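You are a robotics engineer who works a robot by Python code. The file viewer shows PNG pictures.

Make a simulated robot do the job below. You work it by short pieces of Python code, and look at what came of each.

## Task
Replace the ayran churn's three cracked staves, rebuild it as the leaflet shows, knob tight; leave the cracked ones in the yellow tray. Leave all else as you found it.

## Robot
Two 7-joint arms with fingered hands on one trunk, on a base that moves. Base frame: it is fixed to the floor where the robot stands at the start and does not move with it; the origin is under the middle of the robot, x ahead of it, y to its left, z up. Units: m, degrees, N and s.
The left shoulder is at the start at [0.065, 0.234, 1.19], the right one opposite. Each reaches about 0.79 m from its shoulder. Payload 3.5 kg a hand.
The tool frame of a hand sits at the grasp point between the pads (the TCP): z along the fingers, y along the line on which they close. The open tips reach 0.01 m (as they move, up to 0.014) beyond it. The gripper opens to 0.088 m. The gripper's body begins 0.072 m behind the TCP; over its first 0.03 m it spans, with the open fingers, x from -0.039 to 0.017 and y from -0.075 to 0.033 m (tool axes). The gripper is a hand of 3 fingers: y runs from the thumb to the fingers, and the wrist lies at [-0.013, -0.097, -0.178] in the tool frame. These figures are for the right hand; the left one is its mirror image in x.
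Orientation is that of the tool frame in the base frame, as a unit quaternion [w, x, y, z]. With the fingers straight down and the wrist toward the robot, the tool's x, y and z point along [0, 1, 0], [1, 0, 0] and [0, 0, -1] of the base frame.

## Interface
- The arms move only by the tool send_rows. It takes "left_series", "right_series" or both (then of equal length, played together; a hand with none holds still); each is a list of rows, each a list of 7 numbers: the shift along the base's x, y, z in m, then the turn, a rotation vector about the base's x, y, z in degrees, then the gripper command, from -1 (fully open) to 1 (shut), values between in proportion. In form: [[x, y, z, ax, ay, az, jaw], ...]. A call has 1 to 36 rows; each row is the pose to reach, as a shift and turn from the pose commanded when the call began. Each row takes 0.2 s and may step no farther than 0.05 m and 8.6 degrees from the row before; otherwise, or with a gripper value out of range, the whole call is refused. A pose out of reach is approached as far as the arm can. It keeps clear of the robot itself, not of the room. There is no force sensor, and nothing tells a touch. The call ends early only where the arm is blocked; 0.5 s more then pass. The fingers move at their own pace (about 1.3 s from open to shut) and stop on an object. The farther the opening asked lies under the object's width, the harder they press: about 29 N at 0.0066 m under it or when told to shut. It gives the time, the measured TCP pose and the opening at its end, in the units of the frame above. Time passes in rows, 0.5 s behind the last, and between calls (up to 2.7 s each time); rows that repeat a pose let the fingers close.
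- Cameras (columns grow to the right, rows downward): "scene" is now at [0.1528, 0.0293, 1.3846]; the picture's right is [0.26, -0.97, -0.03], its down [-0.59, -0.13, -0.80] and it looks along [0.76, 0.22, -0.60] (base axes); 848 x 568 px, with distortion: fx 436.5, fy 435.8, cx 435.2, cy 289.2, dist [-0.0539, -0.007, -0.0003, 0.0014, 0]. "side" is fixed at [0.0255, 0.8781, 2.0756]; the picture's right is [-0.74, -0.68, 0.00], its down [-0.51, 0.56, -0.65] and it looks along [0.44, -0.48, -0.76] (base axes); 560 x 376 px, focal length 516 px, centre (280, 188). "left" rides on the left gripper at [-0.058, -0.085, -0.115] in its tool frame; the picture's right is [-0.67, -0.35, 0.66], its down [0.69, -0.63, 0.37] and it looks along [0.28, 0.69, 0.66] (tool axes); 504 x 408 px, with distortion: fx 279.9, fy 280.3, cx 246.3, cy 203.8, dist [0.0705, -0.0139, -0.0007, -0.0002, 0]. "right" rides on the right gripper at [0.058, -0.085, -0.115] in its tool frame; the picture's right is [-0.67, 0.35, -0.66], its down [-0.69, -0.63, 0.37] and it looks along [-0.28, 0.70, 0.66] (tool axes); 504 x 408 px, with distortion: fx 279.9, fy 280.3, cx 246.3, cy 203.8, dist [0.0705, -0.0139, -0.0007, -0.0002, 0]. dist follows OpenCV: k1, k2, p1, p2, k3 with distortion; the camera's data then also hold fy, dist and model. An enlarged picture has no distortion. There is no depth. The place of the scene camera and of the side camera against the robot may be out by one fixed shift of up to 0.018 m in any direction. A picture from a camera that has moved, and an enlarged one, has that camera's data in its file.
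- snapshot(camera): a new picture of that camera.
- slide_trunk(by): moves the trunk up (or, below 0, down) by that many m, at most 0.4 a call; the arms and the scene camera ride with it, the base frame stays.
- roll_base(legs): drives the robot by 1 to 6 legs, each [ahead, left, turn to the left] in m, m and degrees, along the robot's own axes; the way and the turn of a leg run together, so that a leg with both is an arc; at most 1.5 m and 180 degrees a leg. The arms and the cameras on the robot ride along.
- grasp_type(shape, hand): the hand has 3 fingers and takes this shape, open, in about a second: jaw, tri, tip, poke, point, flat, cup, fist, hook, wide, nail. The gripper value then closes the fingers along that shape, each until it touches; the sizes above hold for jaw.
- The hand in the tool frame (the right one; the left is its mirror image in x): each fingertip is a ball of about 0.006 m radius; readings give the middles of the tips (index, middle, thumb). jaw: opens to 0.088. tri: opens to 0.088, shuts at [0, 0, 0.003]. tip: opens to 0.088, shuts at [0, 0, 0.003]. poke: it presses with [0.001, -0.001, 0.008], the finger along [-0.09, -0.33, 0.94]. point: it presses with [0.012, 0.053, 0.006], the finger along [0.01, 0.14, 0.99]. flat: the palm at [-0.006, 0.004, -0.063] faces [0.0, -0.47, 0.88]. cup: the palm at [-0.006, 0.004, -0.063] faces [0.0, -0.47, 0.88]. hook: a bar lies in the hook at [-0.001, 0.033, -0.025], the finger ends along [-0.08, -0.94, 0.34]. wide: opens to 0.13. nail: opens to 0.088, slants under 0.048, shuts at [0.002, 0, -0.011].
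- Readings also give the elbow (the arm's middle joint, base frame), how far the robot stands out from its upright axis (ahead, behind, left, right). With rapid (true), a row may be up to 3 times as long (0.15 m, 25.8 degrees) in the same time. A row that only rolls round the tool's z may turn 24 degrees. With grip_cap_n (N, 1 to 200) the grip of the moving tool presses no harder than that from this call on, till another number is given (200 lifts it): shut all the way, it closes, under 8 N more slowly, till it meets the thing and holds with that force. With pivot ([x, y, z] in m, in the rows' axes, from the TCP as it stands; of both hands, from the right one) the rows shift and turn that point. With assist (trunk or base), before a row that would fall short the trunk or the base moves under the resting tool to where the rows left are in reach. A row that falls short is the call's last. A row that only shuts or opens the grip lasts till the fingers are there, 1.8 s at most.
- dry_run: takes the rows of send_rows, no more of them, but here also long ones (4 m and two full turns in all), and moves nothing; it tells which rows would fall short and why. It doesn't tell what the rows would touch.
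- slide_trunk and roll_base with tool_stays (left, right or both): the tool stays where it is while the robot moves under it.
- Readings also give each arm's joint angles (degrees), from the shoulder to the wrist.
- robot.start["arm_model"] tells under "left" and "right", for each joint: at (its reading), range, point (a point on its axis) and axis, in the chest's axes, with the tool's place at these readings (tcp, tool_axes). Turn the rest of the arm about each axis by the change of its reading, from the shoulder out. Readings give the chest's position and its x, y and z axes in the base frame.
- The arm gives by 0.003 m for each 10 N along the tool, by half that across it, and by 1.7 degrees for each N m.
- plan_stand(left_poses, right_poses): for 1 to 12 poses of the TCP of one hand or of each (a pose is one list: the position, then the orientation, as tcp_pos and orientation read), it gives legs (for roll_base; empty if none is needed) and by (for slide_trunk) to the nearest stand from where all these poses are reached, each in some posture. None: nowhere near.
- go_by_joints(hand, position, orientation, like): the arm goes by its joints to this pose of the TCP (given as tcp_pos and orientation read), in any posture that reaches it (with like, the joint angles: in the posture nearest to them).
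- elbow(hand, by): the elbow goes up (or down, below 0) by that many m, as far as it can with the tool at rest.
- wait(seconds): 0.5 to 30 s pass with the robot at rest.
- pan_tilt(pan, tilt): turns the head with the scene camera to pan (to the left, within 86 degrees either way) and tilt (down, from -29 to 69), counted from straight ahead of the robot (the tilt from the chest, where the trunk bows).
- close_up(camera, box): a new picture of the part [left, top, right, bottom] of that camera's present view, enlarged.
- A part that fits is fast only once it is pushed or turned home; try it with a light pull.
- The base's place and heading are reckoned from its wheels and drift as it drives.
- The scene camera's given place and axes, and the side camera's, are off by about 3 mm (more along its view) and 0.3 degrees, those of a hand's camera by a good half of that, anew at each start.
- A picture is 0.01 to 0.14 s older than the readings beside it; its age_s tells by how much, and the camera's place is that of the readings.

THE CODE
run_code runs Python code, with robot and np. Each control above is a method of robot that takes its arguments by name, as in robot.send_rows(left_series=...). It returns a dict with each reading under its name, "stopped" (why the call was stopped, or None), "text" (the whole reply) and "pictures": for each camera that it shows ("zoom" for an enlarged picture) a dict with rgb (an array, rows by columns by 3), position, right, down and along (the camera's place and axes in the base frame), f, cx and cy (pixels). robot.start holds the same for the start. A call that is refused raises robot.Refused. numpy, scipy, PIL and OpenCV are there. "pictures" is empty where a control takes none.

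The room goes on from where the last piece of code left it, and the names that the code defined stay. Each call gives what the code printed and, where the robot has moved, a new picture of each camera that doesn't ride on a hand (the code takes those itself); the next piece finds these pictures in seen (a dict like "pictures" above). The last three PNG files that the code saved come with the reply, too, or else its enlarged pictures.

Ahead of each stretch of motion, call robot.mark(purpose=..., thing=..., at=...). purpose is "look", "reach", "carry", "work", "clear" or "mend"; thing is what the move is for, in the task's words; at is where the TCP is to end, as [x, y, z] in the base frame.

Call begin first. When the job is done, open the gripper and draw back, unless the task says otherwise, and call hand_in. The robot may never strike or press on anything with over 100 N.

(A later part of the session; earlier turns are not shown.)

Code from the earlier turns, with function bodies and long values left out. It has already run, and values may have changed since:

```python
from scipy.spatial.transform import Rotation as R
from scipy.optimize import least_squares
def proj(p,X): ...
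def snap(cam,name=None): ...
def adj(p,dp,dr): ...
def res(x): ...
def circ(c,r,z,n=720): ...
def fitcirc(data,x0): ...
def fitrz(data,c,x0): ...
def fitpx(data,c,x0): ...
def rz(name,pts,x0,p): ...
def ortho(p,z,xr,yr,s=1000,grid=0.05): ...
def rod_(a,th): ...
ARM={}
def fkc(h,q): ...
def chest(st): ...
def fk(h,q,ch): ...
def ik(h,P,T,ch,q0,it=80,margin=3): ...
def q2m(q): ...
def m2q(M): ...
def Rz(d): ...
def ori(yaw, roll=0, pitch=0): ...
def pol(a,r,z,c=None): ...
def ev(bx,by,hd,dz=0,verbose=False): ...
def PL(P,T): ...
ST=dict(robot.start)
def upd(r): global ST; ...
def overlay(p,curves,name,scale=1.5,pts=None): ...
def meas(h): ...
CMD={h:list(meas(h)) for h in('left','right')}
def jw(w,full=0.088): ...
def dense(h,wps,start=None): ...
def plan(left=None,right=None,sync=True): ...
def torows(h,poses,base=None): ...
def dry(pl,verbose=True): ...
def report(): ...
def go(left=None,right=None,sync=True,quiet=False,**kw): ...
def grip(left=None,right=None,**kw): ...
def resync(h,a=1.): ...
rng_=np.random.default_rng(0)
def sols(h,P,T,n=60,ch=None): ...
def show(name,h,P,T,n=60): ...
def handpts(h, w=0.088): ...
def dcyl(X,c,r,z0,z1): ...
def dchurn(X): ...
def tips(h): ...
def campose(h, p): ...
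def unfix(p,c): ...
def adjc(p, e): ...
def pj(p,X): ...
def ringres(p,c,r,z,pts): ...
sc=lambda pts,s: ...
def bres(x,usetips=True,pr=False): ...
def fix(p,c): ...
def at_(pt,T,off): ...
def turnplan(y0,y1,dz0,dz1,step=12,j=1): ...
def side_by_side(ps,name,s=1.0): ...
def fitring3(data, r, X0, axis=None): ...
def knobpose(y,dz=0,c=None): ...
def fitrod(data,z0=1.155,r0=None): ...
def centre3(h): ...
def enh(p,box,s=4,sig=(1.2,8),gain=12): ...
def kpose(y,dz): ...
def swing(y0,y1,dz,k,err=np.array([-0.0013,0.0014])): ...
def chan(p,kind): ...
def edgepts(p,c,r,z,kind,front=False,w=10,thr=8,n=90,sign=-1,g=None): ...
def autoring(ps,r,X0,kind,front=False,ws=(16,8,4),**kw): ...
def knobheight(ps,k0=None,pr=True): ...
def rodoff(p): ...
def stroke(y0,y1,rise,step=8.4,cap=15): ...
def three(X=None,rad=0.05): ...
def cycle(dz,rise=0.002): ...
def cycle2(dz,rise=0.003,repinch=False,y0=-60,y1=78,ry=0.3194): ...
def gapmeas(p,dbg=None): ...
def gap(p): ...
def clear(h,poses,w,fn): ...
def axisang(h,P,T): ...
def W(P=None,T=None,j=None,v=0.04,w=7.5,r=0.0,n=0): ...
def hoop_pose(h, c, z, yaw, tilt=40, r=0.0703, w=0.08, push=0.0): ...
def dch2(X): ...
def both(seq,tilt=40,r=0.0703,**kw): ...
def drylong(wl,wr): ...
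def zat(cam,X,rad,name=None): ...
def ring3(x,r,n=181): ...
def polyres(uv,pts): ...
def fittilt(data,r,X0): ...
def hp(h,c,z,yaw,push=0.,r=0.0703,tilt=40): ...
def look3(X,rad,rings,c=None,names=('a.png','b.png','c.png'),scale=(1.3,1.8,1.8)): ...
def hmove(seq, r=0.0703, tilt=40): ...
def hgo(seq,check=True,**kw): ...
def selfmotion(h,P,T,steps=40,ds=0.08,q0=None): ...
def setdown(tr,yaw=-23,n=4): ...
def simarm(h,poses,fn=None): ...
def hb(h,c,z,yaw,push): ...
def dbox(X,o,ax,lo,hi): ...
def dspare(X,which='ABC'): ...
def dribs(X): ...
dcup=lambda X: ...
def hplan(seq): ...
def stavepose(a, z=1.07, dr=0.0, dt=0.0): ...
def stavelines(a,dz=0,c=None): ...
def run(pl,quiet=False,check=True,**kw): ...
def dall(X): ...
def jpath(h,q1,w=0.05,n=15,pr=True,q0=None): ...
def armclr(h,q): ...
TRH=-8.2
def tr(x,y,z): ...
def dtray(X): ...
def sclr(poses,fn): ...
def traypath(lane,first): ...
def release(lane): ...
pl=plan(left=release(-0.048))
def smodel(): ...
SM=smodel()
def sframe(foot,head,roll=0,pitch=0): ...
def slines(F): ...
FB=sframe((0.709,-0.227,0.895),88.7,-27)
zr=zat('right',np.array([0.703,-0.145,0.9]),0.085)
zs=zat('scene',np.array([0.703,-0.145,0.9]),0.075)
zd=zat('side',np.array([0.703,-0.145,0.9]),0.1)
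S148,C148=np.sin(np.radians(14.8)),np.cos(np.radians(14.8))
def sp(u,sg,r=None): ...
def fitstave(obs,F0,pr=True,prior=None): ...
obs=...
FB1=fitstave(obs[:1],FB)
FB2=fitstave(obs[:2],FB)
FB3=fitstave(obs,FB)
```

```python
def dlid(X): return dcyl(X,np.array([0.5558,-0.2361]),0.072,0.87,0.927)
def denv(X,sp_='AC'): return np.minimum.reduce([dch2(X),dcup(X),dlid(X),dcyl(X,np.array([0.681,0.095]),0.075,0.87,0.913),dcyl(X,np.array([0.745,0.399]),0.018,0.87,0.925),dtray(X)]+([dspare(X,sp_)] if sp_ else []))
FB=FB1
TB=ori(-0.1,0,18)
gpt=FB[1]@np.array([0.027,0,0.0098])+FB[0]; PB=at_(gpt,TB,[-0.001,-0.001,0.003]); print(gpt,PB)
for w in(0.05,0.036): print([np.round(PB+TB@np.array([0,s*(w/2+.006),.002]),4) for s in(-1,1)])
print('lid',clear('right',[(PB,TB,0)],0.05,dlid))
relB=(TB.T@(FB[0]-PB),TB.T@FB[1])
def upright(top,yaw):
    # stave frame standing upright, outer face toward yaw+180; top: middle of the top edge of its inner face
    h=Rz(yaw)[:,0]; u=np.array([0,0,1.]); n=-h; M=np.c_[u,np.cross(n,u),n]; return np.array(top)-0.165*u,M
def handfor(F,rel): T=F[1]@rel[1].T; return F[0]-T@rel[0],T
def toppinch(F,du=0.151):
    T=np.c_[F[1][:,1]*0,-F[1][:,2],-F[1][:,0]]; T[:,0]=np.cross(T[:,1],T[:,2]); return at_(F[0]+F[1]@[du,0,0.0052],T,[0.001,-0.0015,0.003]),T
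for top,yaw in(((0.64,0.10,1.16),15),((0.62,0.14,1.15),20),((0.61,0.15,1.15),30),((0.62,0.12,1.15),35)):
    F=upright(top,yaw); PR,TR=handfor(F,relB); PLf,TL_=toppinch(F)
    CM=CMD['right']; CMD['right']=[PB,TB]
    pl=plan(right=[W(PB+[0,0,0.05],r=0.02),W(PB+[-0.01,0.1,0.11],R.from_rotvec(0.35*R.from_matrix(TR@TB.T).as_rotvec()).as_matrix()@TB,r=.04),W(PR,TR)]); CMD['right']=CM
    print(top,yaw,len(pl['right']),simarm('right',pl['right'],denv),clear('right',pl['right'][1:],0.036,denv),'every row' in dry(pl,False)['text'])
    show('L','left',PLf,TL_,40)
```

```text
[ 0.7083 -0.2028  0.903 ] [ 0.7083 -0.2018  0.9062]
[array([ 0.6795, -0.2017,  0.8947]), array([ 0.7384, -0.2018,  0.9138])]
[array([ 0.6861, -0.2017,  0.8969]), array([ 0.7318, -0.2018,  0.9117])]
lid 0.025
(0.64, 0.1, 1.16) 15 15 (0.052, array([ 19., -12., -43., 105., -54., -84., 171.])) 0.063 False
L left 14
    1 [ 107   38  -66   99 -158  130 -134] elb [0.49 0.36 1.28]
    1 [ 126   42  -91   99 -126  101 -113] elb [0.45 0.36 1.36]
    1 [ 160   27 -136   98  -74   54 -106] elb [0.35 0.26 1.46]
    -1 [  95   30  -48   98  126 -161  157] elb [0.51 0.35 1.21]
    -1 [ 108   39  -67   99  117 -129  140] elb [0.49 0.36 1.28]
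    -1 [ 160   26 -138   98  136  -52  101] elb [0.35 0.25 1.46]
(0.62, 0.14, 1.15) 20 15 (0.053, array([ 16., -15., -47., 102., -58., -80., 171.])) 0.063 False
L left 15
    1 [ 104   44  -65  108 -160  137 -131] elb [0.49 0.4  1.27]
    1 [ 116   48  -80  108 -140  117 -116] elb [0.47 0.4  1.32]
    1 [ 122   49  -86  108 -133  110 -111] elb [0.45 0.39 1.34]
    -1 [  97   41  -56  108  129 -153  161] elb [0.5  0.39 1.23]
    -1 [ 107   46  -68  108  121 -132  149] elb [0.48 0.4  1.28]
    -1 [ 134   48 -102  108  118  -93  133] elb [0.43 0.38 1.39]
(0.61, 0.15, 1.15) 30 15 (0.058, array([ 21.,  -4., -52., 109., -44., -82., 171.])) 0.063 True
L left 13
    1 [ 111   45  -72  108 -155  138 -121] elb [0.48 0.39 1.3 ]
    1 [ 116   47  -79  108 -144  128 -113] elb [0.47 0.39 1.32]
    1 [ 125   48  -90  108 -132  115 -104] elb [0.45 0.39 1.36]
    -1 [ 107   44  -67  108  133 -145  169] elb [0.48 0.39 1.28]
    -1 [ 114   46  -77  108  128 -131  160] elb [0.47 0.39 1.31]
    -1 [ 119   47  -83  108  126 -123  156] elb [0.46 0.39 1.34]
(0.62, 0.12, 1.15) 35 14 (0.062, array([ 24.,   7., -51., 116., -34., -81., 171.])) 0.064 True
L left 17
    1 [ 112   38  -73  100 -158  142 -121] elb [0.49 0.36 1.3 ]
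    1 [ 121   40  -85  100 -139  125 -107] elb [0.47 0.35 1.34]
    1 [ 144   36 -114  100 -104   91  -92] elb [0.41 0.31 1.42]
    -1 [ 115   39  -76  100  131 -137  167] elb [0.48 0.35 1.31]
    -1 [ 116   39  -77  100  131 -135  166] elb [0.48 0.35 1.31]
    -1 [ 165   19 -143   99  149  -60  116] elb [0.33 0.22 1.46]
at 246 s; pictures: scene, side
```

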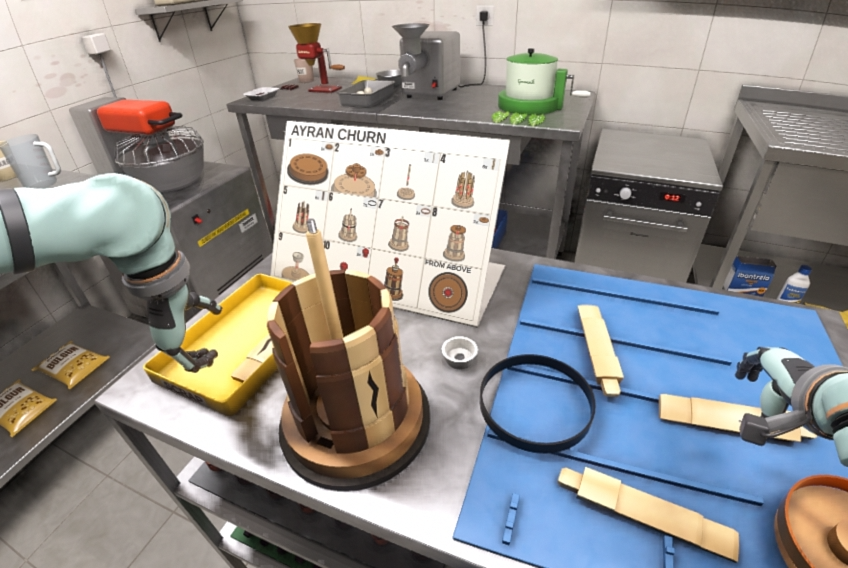

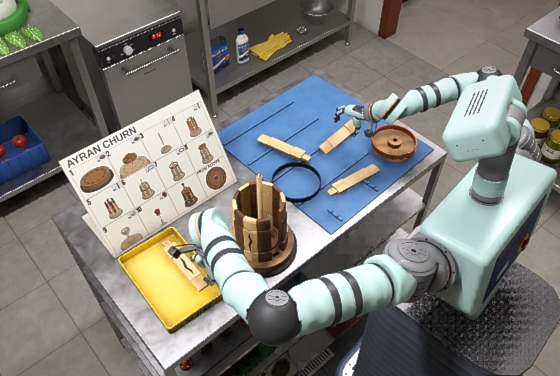

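```python
import time
def track(h,q,A,B,n=7):
    ch=chest(ST); rv=R.from_matrix(B[1]@A[1].T).as_rotvec(); em=0
    for t in np.linspace(0,1,n+1)[1:]:
        q,e=ik(h,A[0]+(B[0]-A[0])*t,R.from_rotvec(rv*t).as_matrix()@A[1],ch,q,it=12,margin=1); em=max(em,e)
    a=ARM[h]; mg=np.degrees(np.minimum(q-a['rng'][:,0],a['rng'][:,1]-q)).min()
    return q,em,mg,fk(h,q,ch)[2][3]
def fromleft(P,T,du=0.151):
    u=-T[:,2]; n=-T[:,1]; M=np.c_[u,np.cross(n,u),n]; return P+T@[0.001,-0.0015,0.003]-M@[du,0,0.0052],M
qR0,_=ik('right',PB+[0,0,0.05],TB,chest(ST),np.radians(ST['right_joint angles']))
A_L=(np.array([0.545,0.32,1.15]),ori(-7)); qL0,_=ik('left',*A_L,chest(ST),np.radians([113,103,-88,140,104,-77,83]))
t0=time.time(); res=[]
for i in range(900):
    x=rng_.uniform([0.56,0.0,1.08,-10,-55,-35],[0.72,0.2,1.22,70,25,45]); P=x[:3]; T=ori(*x[3:])
    F=fromleft(P,T); PR,TR=handfor(F,relB)
    if clear('right',[(PR,TR,0)],0.036,denv)<0.03 or clear('left',[(P,T,0)],0.03,denv)<0.03: continue
    qr,er,mr,elr=track('right',qR0,(PB+[0,0,0.05],TB),(PR,TR))
    if er>1e-3 or mr<12: continue
    ql,el,ml,ell=track('left',qL0,A_L,(P,T))
    if el>1e-3: continue
    res.append((min(mr,ml),x,qr,ql,elr,ell,PR))
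    if time.time()-t0>40: break
res.sort(key=lambda r:-r[0]); print(i,len(res))
for r in res[:14]: print(round(r[0]),np.round(r[1],2),'R',np.round(np.degrees(r[2])),np.round(r[4],2),np.round(r[6],2),'L',np.round(np.degrees(r[3])))
```

```text
899 108
28 [  0.72   0.15   1.14  50.49 -31.42 -33.31] R [ 56.  33. -53. 115.  11. -92. 144.] [ 0.44 -0.26  1.02] [0.71 0.06 1.05] L [113.  58. -90.  91. 119. -68. 128.]
27 [  0.71   0.16   1.16  33.97 -47.8  -18.82] R [ 54.  27. -55. 109. -16. -92. 145.] [ 0.44 -0.24  1.  ] [0.72 0.06 1.08] L [108.  68. -85. 106.  93. -51. 128.]
25 [  0.7    0.19   1.18  40.43 -41.55 -16.15] R [ 55.  24. -54. 107. -16. -84. 147.] [ 0.44 -0.22  1.  ] [0.71 0.1  1.09] L [114.  71. -87. 109.  97. -64. 138.]
24 [  0.72   0.06   1.21  22.69 -47.87 -16.18] R [  52.   39.  -49.  120.   -8. -101.  147.] [ 0.42 -0.29  1.02] [ 0.71 -0.04  1.13] L [113.  53. -82.  91. 102. -53. 118.]
24 [  0.69   0.16   1.14  66.04 -11.63 -34.2 ] R [ 59.  40. -51. 118.  34. -77. 142.] [ 0.45 -0.29  1.05] [0.68 0.08 1.04] L [122.  51. -98.  82. 140. -92. 145.]
23 [  0.7    0.03   1.21  34.45 -35.91 -10.57] R [ 43.  44. -40. 121. -11. -75. 149.] [ 0.39 -0.33  1.  ] [ 0.71 -0.04  1.11] L [125.  42. -88.  89. 105. -77. 144.]
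22 [  0.7    0.1    1.16  13.04 -54.1  -26.03] R [  55.   22.  -58.  116.   -2. -140.  150.] [ 0.44 -0.21  0.99] [0.66 0.   1.1 ] L [100.  60. -78.  91. 131. -44.  75.]
22 [  0.67   0.09   1.12  16.74 -53.59 -13.38] R [  43.   31.  -59.  117.  -27. -107.  150.] [ 0.39 -0.27  0.96] [ 0.66 -0.01  1.05] L [ 99.  63. -82. 112.  74. -39. 130.]
22 [  0.67   0.1    1.1   40.41 -52.53 -28.66] R [ 43.  38. -57. 120. -20. -90. 142.] [ 0.39 -0.3   0.98] [ 0.68 -0.01  1.03] L [ 98.  63. -84. 114.  71. -46. 150.]
21 [  0.71   0.01   1.19  60.92 -20.92 -30.61] R [ 49.  67. -40. 123.  30. -55. 135.] [ 0.37 -0.4   1.1 ] [ 0.7  -0.08  1.09] L [128.  28. -94.  62. 137. -91. 148.]
21 [  0.72   0.09   1.14  47.04 -18.93 -24.04] R [ 47.  37. -47. 118.   8. -82. 151.] [ 0.41 -0.29  1.  ] [0.7  0.02 1.04] L [120.  41. -93.  76. 126. -86. 134.]
21 [  0.68   0.1    1.1   46.71 -25.4  -28.54] R [ 41.  37. -52. 123.   1. -89. 151.] [ 0.38 -0.3   0.97] [0.66 0.02 1.  ] L [114.  51. -92.  97. 113. -72. 142.]
20 [  0.69   0.15   1.2   64.95 -13.05 -22.86] R [ 57.  40. -46. 118.  27. -68. 142.] [ 0.44 -0.29  1.04] [0.69 0.08 1.09] L [ 131.   45. -100.   77.  143. -103.  152.]
19 [  0.69   0.02   1.19  52.59 -13.65 -14.1 ] R [ 38.  49. -36. 125.   9. -60. 149.] [ 0.36 -0.35  1.01] [ 0.69 -0.03  1.07] L [ 132.   23.  -98.   62.  138. -104.  149.]
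at 246 s; pictures: none, as the robot has not moved
```

```python
CMD['right'][0]+=np.array([0.0005,0.002,-0.0026])
robot.mark(purpose='reach',thing='spare stave',at=[float(v) for v in PB])
go(right=[W(PB+[-0.003,0,0.022],TB,jw(0.05),v=0.022,r=0.012),W(PB+[0.001,0,0.0025],TB,v=0.01)])
print(tips('right'))
zr=zat('right',gpt,0.05); overlay(zr,slines(FB),'a.png',2,tips('right')); zd=zat('side',gpt,0.06); overlay(zd,slines(FB),'c.png',1.5,tips('right'))
```

```text
left P [0.6153 0.5204 0.992 ] err mm [-0.5  0.  -1.2] deg [-0.4 -0.2 -0.4] w 0.0445 q [94.4, 96.4, -97.5, 103.8, 124.5, -81.4, -131.2] elb [0.2996, 0.5928, 1.2638]
right P [ 0.7084 -0.2017  0.9096] err mm [-0.9  0.1  0.9] deg [-0.2  0.2 -0.3] w 0.0495 q [54.6, 72.2, -63.4, 110.1, 36.3, -58.5, 94.0] elb [0.3621, -0.4106, 1.1272]
[[ 0.7391 -0.1967  0.917 ]
 [ 0.7388 -0.2102  0.9165]
 [ 0.6798 -0.2017  0.8979]]
at 247 s; pictures: scene, side, a.png, c.png
```

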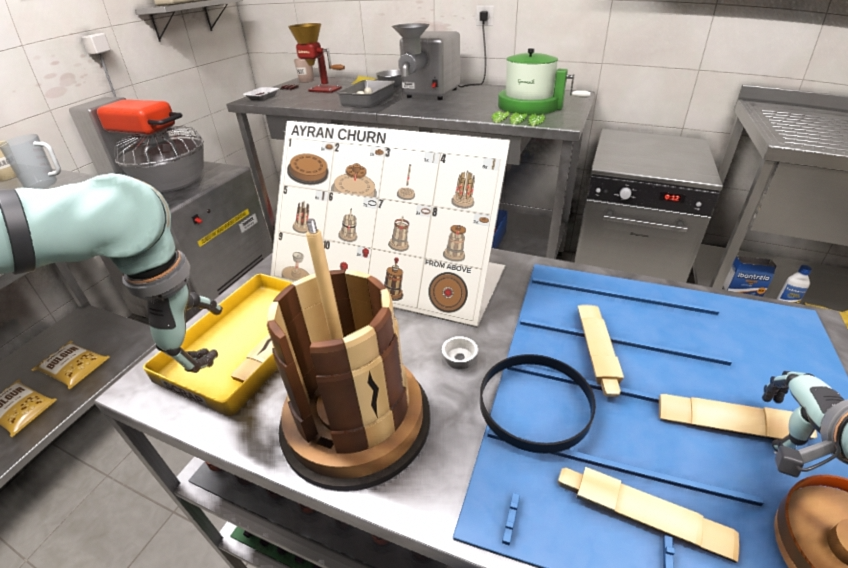

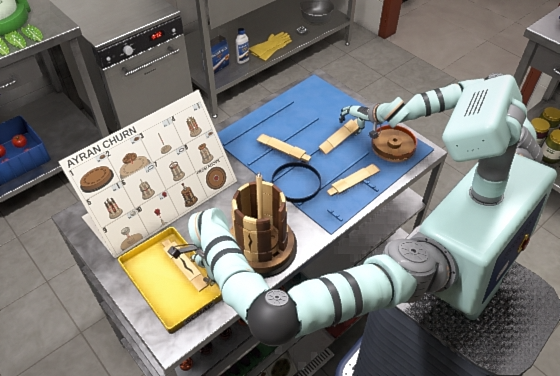

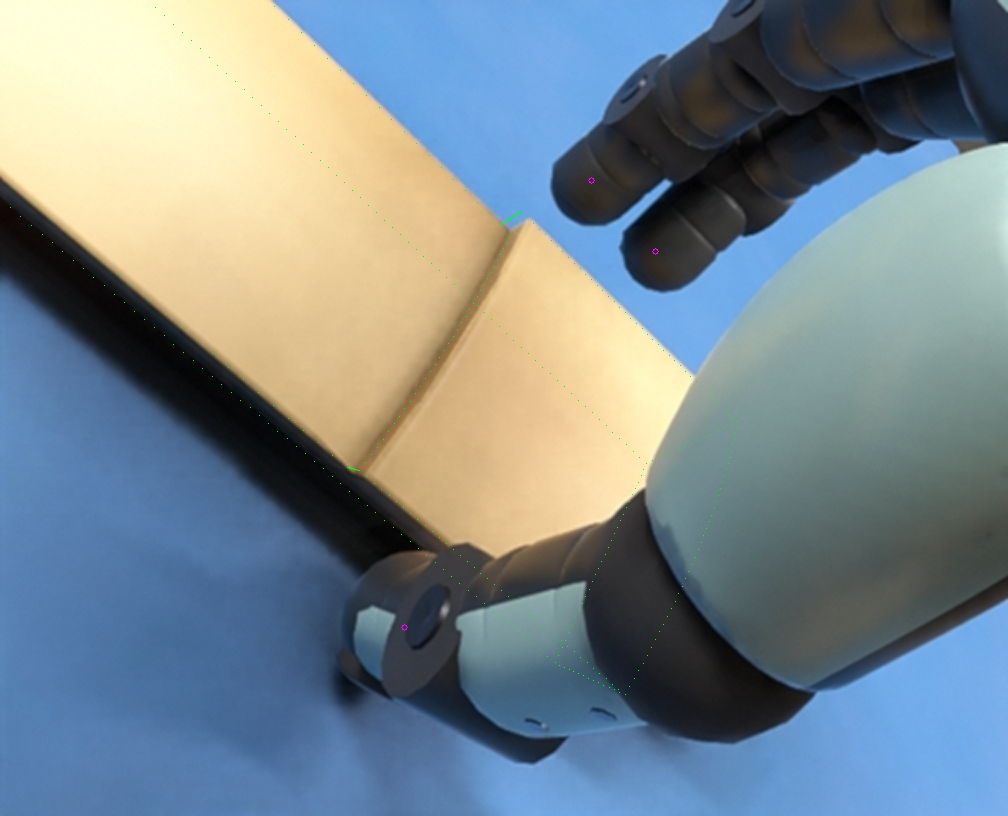

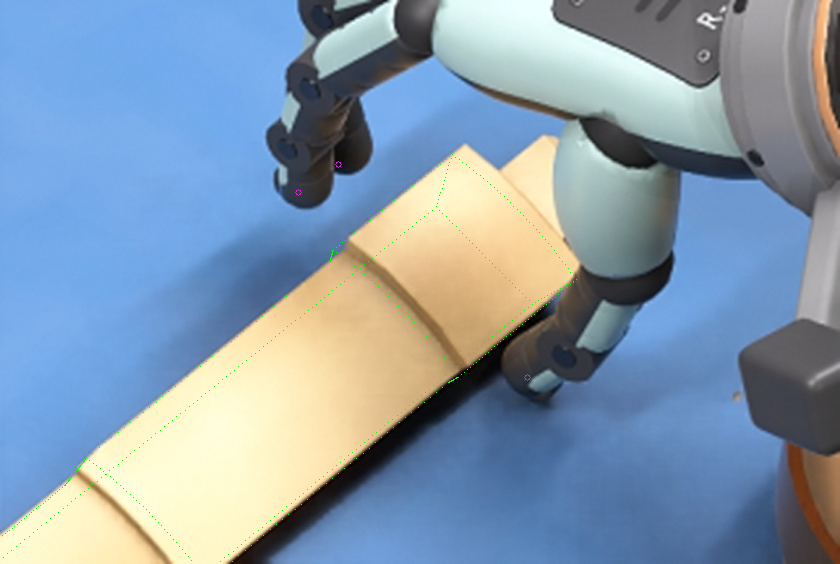

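```python
P=CMD['right'][0].copy()
run({'right':[(P+[-0.0005,0,-0.0018],TB,jw(0.043)),(P+[-0.001,0,-0.0035],TB,jw(0.038)),(P+[-0.001,0,-0.0035],TB,1)]},grip_cap_n=9)
print(tips('right'),ST['right_fingertips'])
zr=zat('right',gpt,0.05); overlay(zr,slines(FB),'a.png',2,tips('right')); zd=zat('side',gpt,0.06); overlay(zd,slines(FB),'c.png',1.5,tips('right'))
print((tips('right')-FB[0])@FB[1])
```

```text
left P [0.6152 0.5206 0.9924] err mm [-0.6  0.2 -0.8] deg [-0.5 -0.2 -0.3] w 0.0445 q [94.5, 96.4, -97.4, 103.8, 124.5, -81.5, -131.2] elb [0.3013, 0.5945, 1.2658]
right P [ 0.7079 -0.2014  0.9049] err mm [-0.4  0.4 -0.3] deg [-0.2  0.2 -0.3] w 0.031 q [54.0, 71.9, -63.4, 110.0, 35.5, -58.4, 94.3] elb [0.3629, -0.4105, 1.1243]
[[ 0.728  -0.1965  0.9083]
 [ 0.7309 -0.2108  0.9093]
 [ 0.6889 -0.202   0.8971]] [[0.005, 0.0201, 0.0029], [-0.0092, 0.0233, 0.0029], [-0.0007, -0.0205, 0.0016]]
[[ 0.0333 -0.0202  0.0073]
 [ 0.0191 -0.0233  0.0071]
 [ 0.0277  0.0202  0.0117]]
at 249 s; pictures: scene, side, a.png, c.png
```

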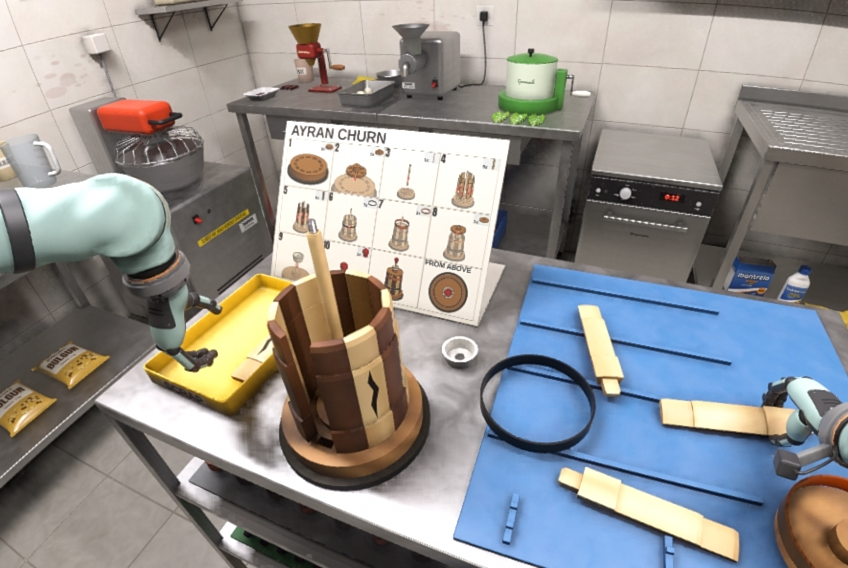

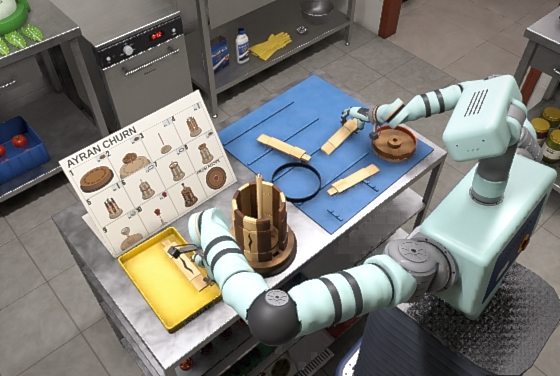

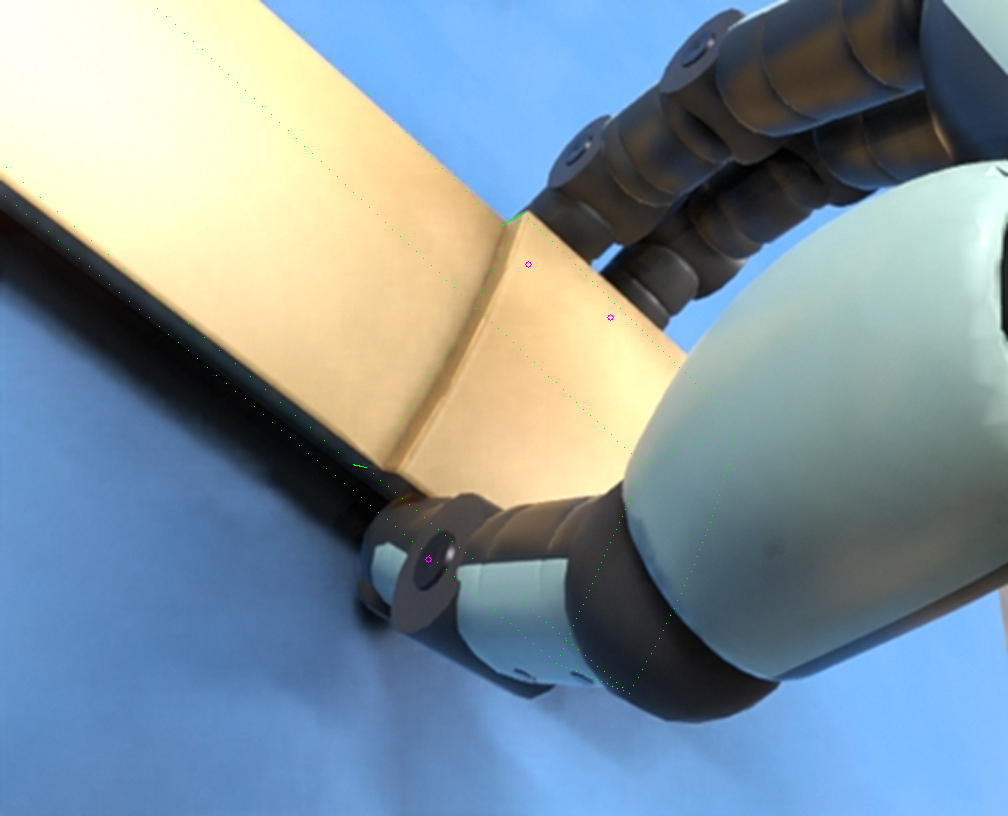

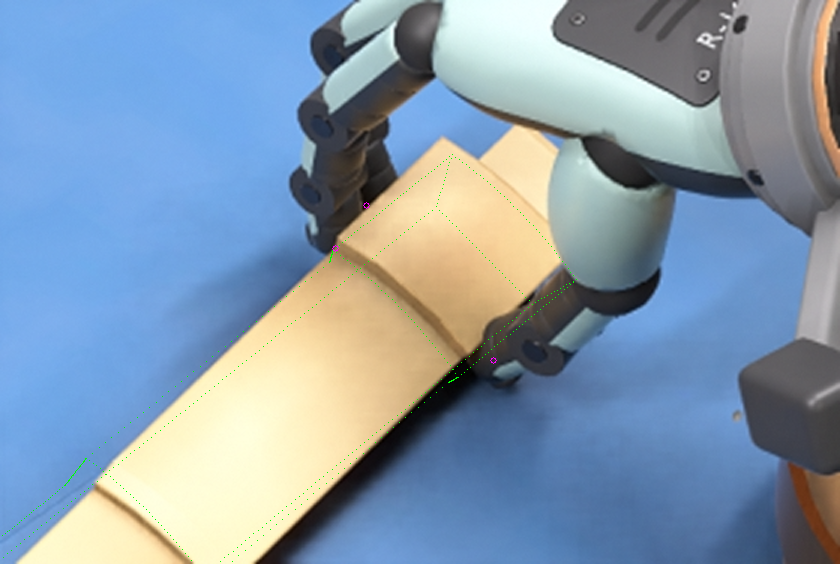

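```python
P=CMD['right'][0].copy()
robot.mark(purpose='carry',thing='spare stave',at=[0.69,0.07,1.04])
go(right=[W(P+[0,0,0.012],v=0.006),W(P+[0,0.008,0.045],v=0.017)])
print(ST['right_fingertips'])
Pm,Tm=meas('right'); F=(Pm+Tm@relB[0],Tm@relB[1]); X=F[0]+F[1]@[0.08,0,0.008]
zr=zat('right',X,0.085); overlay(zr,slines(F),'a.png',2,tips('right')); zs=zat('scene',X,0.075); overlay(zs,slines(F),'b.png',1.3); zd=zat('side',X,0.09); overlay(zd,slines(F),'c.png',1.5,tips('right'))
```

```text
left P [0.6152 0.5208 0.9923] err mm [-0.6  0.4 -0.9] deg [-0.5 -0.2 -0.3] w 0.0445 q [94.2, 96.2, -97.5, 103.6, 124.3, -81.2, -131.3] elb [0.3006, 0.5919, 1.2681]
right P [ 0.7084 -0.1941  0.9514] err mm [ 0.1 -0.3  1.2] deg [-0.2  0.2 -0.3] w 0.0308 q [59.5, 74.4, -63.3, 113.4, 43.7, -62.7, 93.3] elb [0.3672, -0.41, 1.1514]
[[0.005, 0.0201, 0.0029], [-0.0092, 0.0233, 0.0029], [-0.0007, -0.0205, 0.0016]]
at 250 s; pictures: scene, side, a.png, b.png, c.png
```

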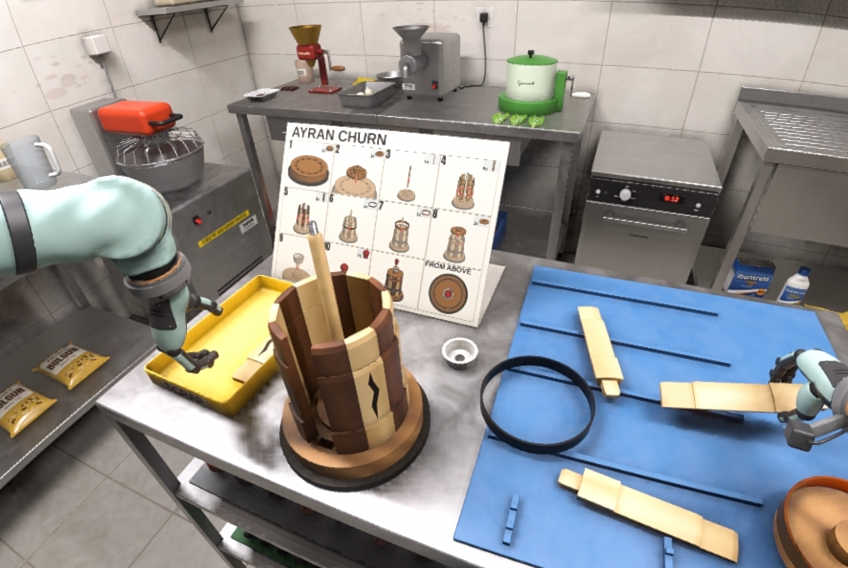

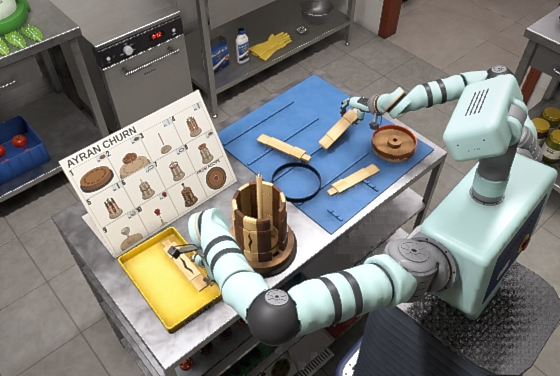

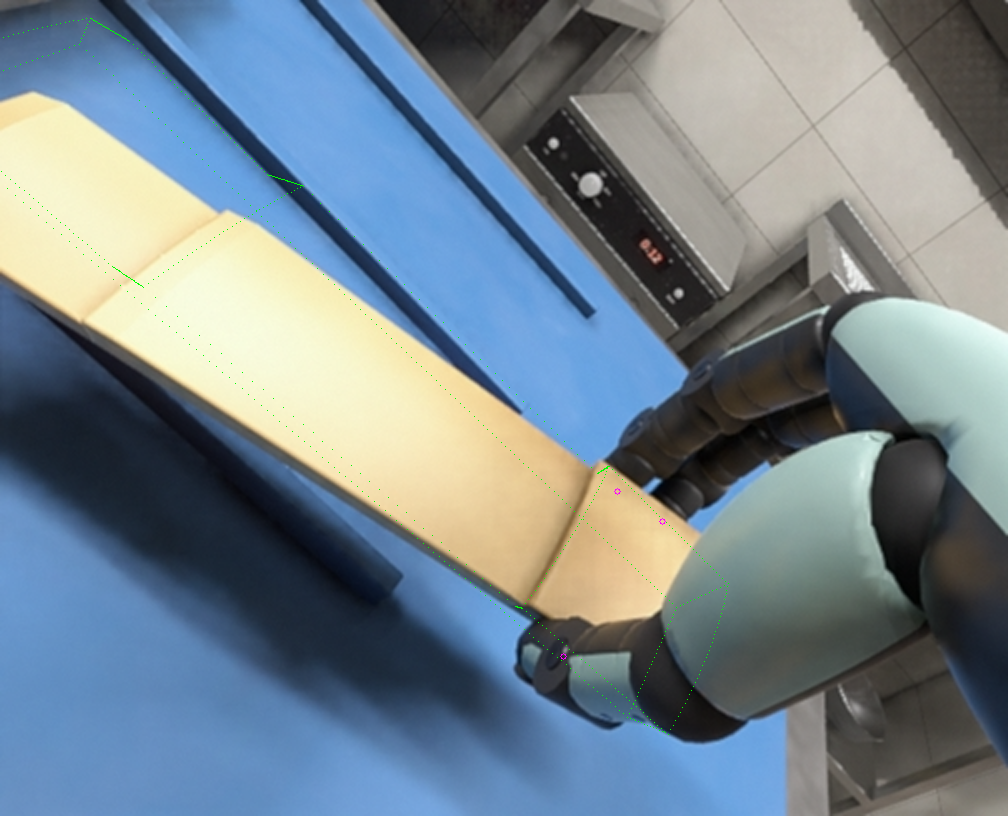

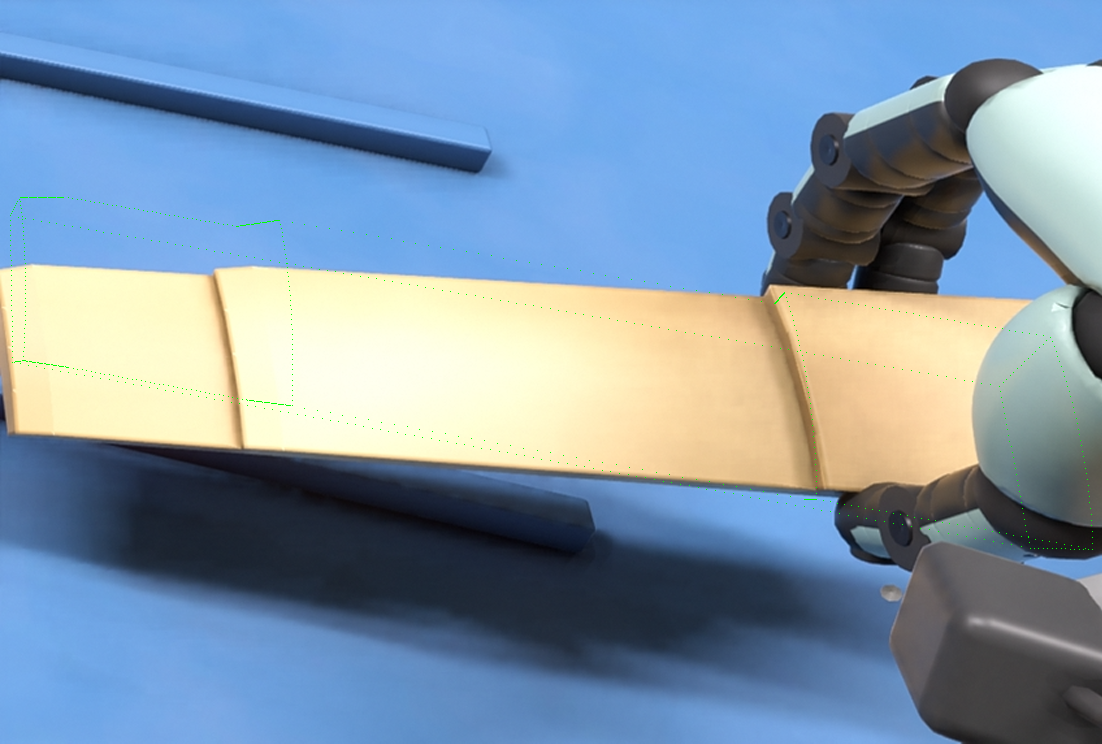

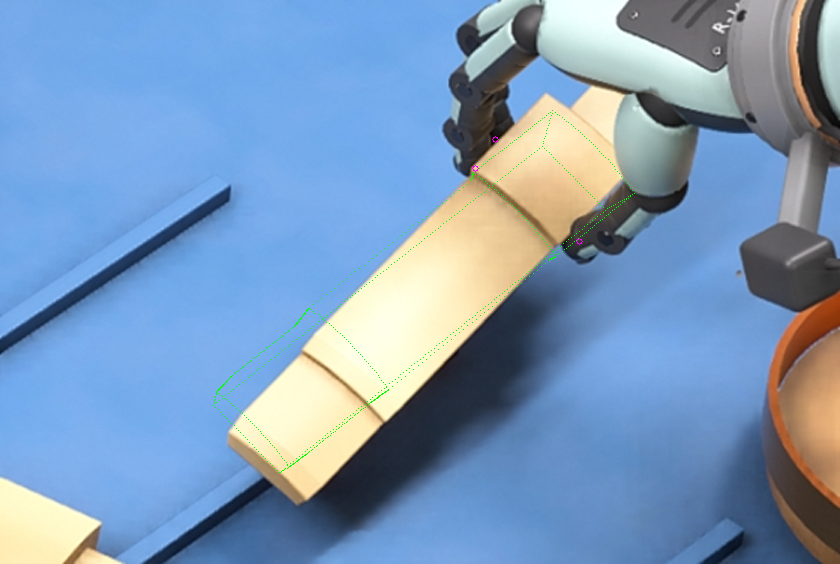

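```python
obs=[(zr,2,[(sp(.165,-1,.0635),(35,92)),(sp(.158,-1,.066),(68,104)),(sp(.128,-1,.066),(218,215)),(sp(.128,1,.066),(84,320)),(sp(.041,-1,.0737),(603,461)),(sp(.041,1,.0737),(533,606))]),
     (zs,1.3,[(sp(.165,1,.0635),(14,433)),(sp(.158,-1,.066),(32,264)),(sp(.128,1,.066),(242,448)),(sp(.128,-1,.066),(214,273)),(sp(.041,-1,.0737),(773,286)),(sp(.041,1,.0737),(821,489))])]
F1=fitstave(obs[:1],F); F2=fitstave(obs,F)
relB=(Tm.T@(F2[0]-Pm),Tm.T@F2[1]); print((tips('right')-F2[0])@F2[1])
def rmid(TA,TB_,s): return R.from_rotvec(s*R.from_matrix(TB_@TA.T).as_rotvec()).as_matrix()@TA
def handdist(PLs,wl,PRs,wr):
    a=handpts('left',wl); b=handpts('right',wr); A=a[:,:3]@PLs[1].T+PLs[0]; B=b[:,:3]@PRs[1].T+PRs[0]
    return round(float((np.linalg.norm(A[:,None]-B[None],axis=2)-a[:,3,None]-b[None,:,3]).min()),3)
for x in([0.69,0.16,1.135,35,-32,-22],[0.68,0.16,1.13,30,-35,-18]):
    PH=np.array(x[:3]); TH=ori(*x[3:]); FH=fromleft(PH,TH); PR,TR=handfor(FH,relB)
    wr=[W(CMD['right'][0]+[0,0.09,0.06],rmid(CMD['right'][1],TR,0.4),r=0.05,v=0.03,w=6),W(PR,TR,v=0.03,w=6)]
    wl=[W((0.66,0.50,1.10),ori(-125,0,-22),jw(0.036),r=0.05,w=8.4),W((0.70,0.38,1.19),ori(-55,-8,-5),r=0.05,w=8.4),W(PH-TH[:,2]*0.05,TH,w=8.4)]
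    pl=plan(left=wl,right=wr); r=dry(pl,False)
    print(len(pl['left']),[l for l in r['text'].split('\n') if 'fingertips' not in l],simarm('right',pl['right'],denv),simarm('left',pl['left'],denv),clear('right',pl['right'],0.036,denv),clear('left',pl['left'],0.045,denv),handdist((PH,TH),.035,(PR,TR),.035),PR)
```

```text
foot [ 0.712  -0.2228  0.9458] yaw,pitch,roll [ 91.6   7.6 -18.1] res [-0.8 -0.6  1.2  0.4  1.5  0.4 -0.9  0.1 -0.1 -0.6  0.   0.1]
foot [ 0.7122 -0.2223  0.9469] yaw,pitch,roll [ 91.1   8.4 -19.6] res [-0.2 -0.5  1.6  0.4  1.5 -0.1 -0.8 -0.1  0.  -1.4 -0.5 -0.6  0.2 -0.1  1.4  0.2 -0.3  0.3 -0.1  0.7 -1.  -0.2  0.6  0.6]
[[ 0.0312 -0.0202  0.0062]
 [ 0.0169 -0.0223  0.0043]
 [ 0.0282  0.0207  0.0083]]
26 ['left hand would fall short: row 22, 23, 24, 25, 26 (row 22: joint 6, 7 at its end (1 is at the shoulder); short by 0.003 m and 67.0 degrees; another posture of the arm reaches the last pose; with assist the robot looks for a place from which the rows are in reach)'] (0.041, array([ 45.,  20., -56., 109., -18., -96., 161.])) (0.101, array([107.,  67., -76.,  99., 115., -77., 120.])) 0.059 0.051 0.109 [0.6815 0.0805 1.0365]
26 ['left hand would fall short: row 22, 23, 24, 25, 26 (row 22: joint 6, 7 at its end (1 is at the shoulder); short by 0.003 m and 69.0 degrees; another posture of the arm reaches the last pose; with assist the robot looks for a place from which the rows are in reach)'] (0.045, array([ 43.,  18., -57., 107., -27., -97., 164.])) (0.093, array([104.,  70., -74., 105., 109., -73., 120.])) 0.059 0.046 0.109 [0.6752 0.0796 1.032 ]
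at 250 s; pictures: scene, side
```

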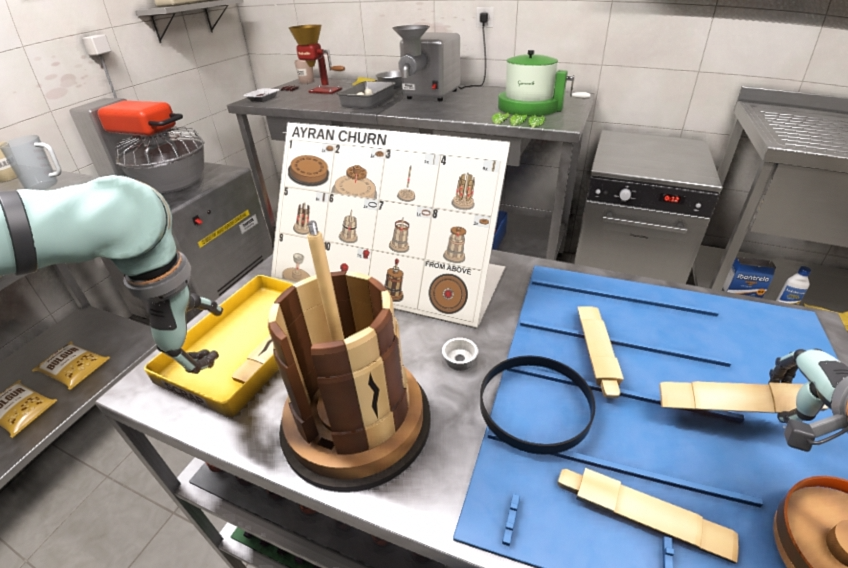

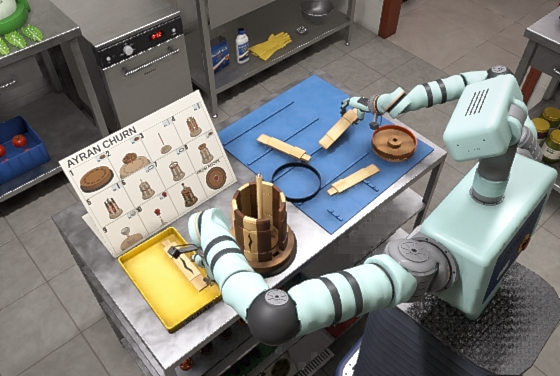

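```python
def torows(h,poses,base=None):
    P0,T0=base if base is not None else CMD[h]; out=[]; prev=np.zeros(3)
    for p,T,j in poses:
        v=np.degrees(R.from_matrix(T@T0.T).as_rotvec()); a=np.linalg.norm(v)
        if a>1:
            v2=v*(a-360)/a
            if np.linalg.norm(v2-prev)<np.linalg.norm(v-prev): v=v2
        prev=v; out.append([float(x) for x in np.r_[p-P0,v,np.clip(j,-1,1)]])
    return out
def txt(r): return [l for l in r['text'].split('\n') if 'fingertips' not in l]
for x in([0.70,0.17,1.145,40,-42,-25],[0.70,0.17,1.15,45,-36,-30],[0.69,0.17,1.16,38,-45,-22]):
    PH=np.array(x[:3]); TH=ori(*x[3:]); FH=fromleft(PH,TH); PR,TR=handfor(FH,relB)
    wr=[W(CMD['right'][0]+[0,0.09,0.06],rmid(CMD['right'][1],TR,0.4),r=0.05,v=0.03,w=6),W(PR,TR,v=0.03,w=6)]
    wl=[W((0.66,0.50,1.10),ori(-125,0,-22),jw(0.036),r=0.05,w=8.4),W((0.70,0.38,1.19),ori(-55,-8,-5),r=0.05,w=8.4),W(PH-TH[:,2]*0.05,TH,w=8.4)]
    pl=plan(left=wl,right=wr); r=dry(pl,False)
    print(len(pl['left']),txt(r),simarm('right',pl['right'],denv),simarm('left',pl['left'],denv),clear('right',pl['right'],0.036,denv),clear('left',pl['left'],0.045,denv),handdist((PH,TH),.035,(PR,TR),.035),PR)
```

```text
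27 ['every row is in reach'] (0.037, array([ 49.,  24., -55., 109., -20., -88., 152.])) (0.087, array([102.,  73., -74., 104., 109., -65., 121.])) 0.059 0.052 0.109 [0.703  0.0753 1.0606]
27 ['every row is in reach'] (0.037, array([ 51.,  25., -54., 113.,  -7., -92., 151.])) (0.103, array([106.,  70., -77.,  97., 119., -74., 122.])) 0.059 0.053 0.109 [0.6957 0.078  1.0628]
27 ['every row is in reach'] (0.037, array([ 49.,  25., -54., 110., -23., -87., 150.])) (0.097, array([101.,  76., -71., 108., 105., -64., 124.])) 0.059 0.047 0.109 [0.6983 0.0739 1.0776]
at 250 s; pictures: scene, side
```

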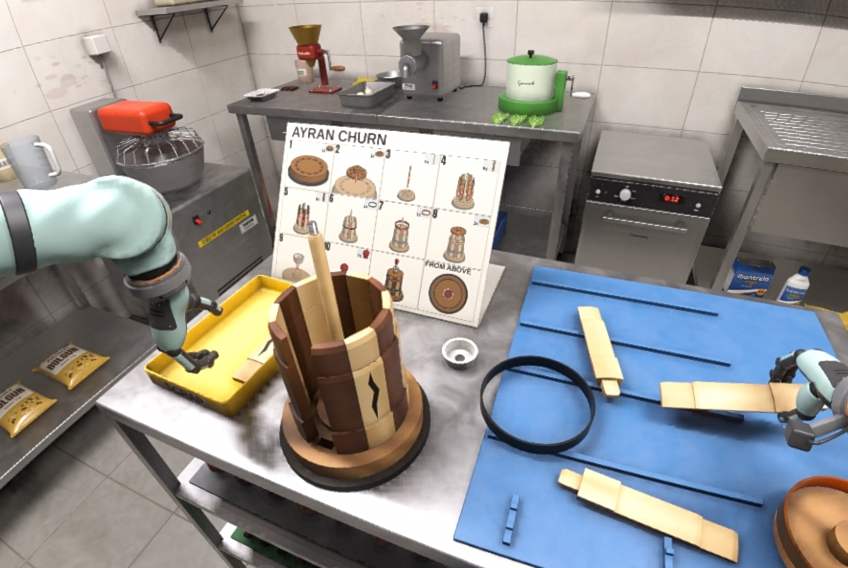

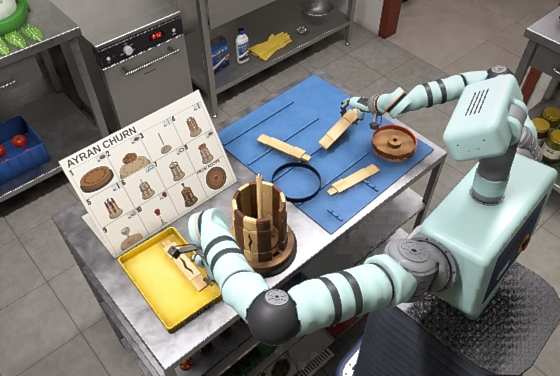

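```python
x=[0.70,0.17,1.15,45,-36,-30]
PH=np.array(x[:3]); TH=ori(*x[3:]); FH=fromleft(PH,TH); PR,TR=handfor(FH,relB)
wr=[W(CMD['right'][0]+[0,0.09,0.06],rmid(CMD['right'][1],TR,0.4),r=0.05,v=0.02,w=4.5),W(PR,TR,v=0.02,w=4.5)]
wl=[W((0.66,0.50,1.10),ori(-125,0,-22),jw(0.036),r=0.05,w=8.4),W((0.70,0.38,1.19),ori(-55,-8,-5),r=0.05,w=8.4),W(PH-TH[:,2]*0.045,TH,w=8.4)]
robot.mark(purpose='carry',thing='spare stave, to the other hand',at=[float(v) for v in PR])
go(left=wl,right=wr,sync=False)
print(ST['right_fingertips'])
Pm,Tm=meas('right'); F=(Pm+Tm@relB[0],Tm@relB[1]); X=F[0]+F[1]@[0.1,0,0.008]
zr=zat('right',X,0.09); overlay(zr,slines(F),'a.png',2,tips('left')); zs=zat('scene',X,0.08); overlay(zs,slines(F),'b.png',1.3,tips('left')); zl=zat('left',F[0]+F[1]@[0.13,0,0.008],0.06); overlay(zl,slines(F),'c.png',2,tips('left'))
```

```text
left P [0.7004 0.2033 1.1792] err mm [ 0.7  1.2 -2.3] deg [-0.   0.2  0.2] w 0.036 q [113.4, 70.0, -87.1, 97.9, 120.1, -67.0, 119.7] elb [0.4093, 0.5006, 1.3189]
right P [0.6971 0.0796 1.0628] err mm [1.4 1.6 0. ] deg [-0.1  0.4 -0.2] w 0.031 q [50.8, 25.1, -53.4, 113.1, -6.9, -92.6, 150.4] elb [0.4241, -0.2297, 0.9874]
[[0.005, 0.0201, 0.0029], [-0.0089, 0.0222, 0.003], [0.0009, -0.0197, 0.0022]]
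at 256 s; pictures: scene, side, a.png, b.png, c.png
```

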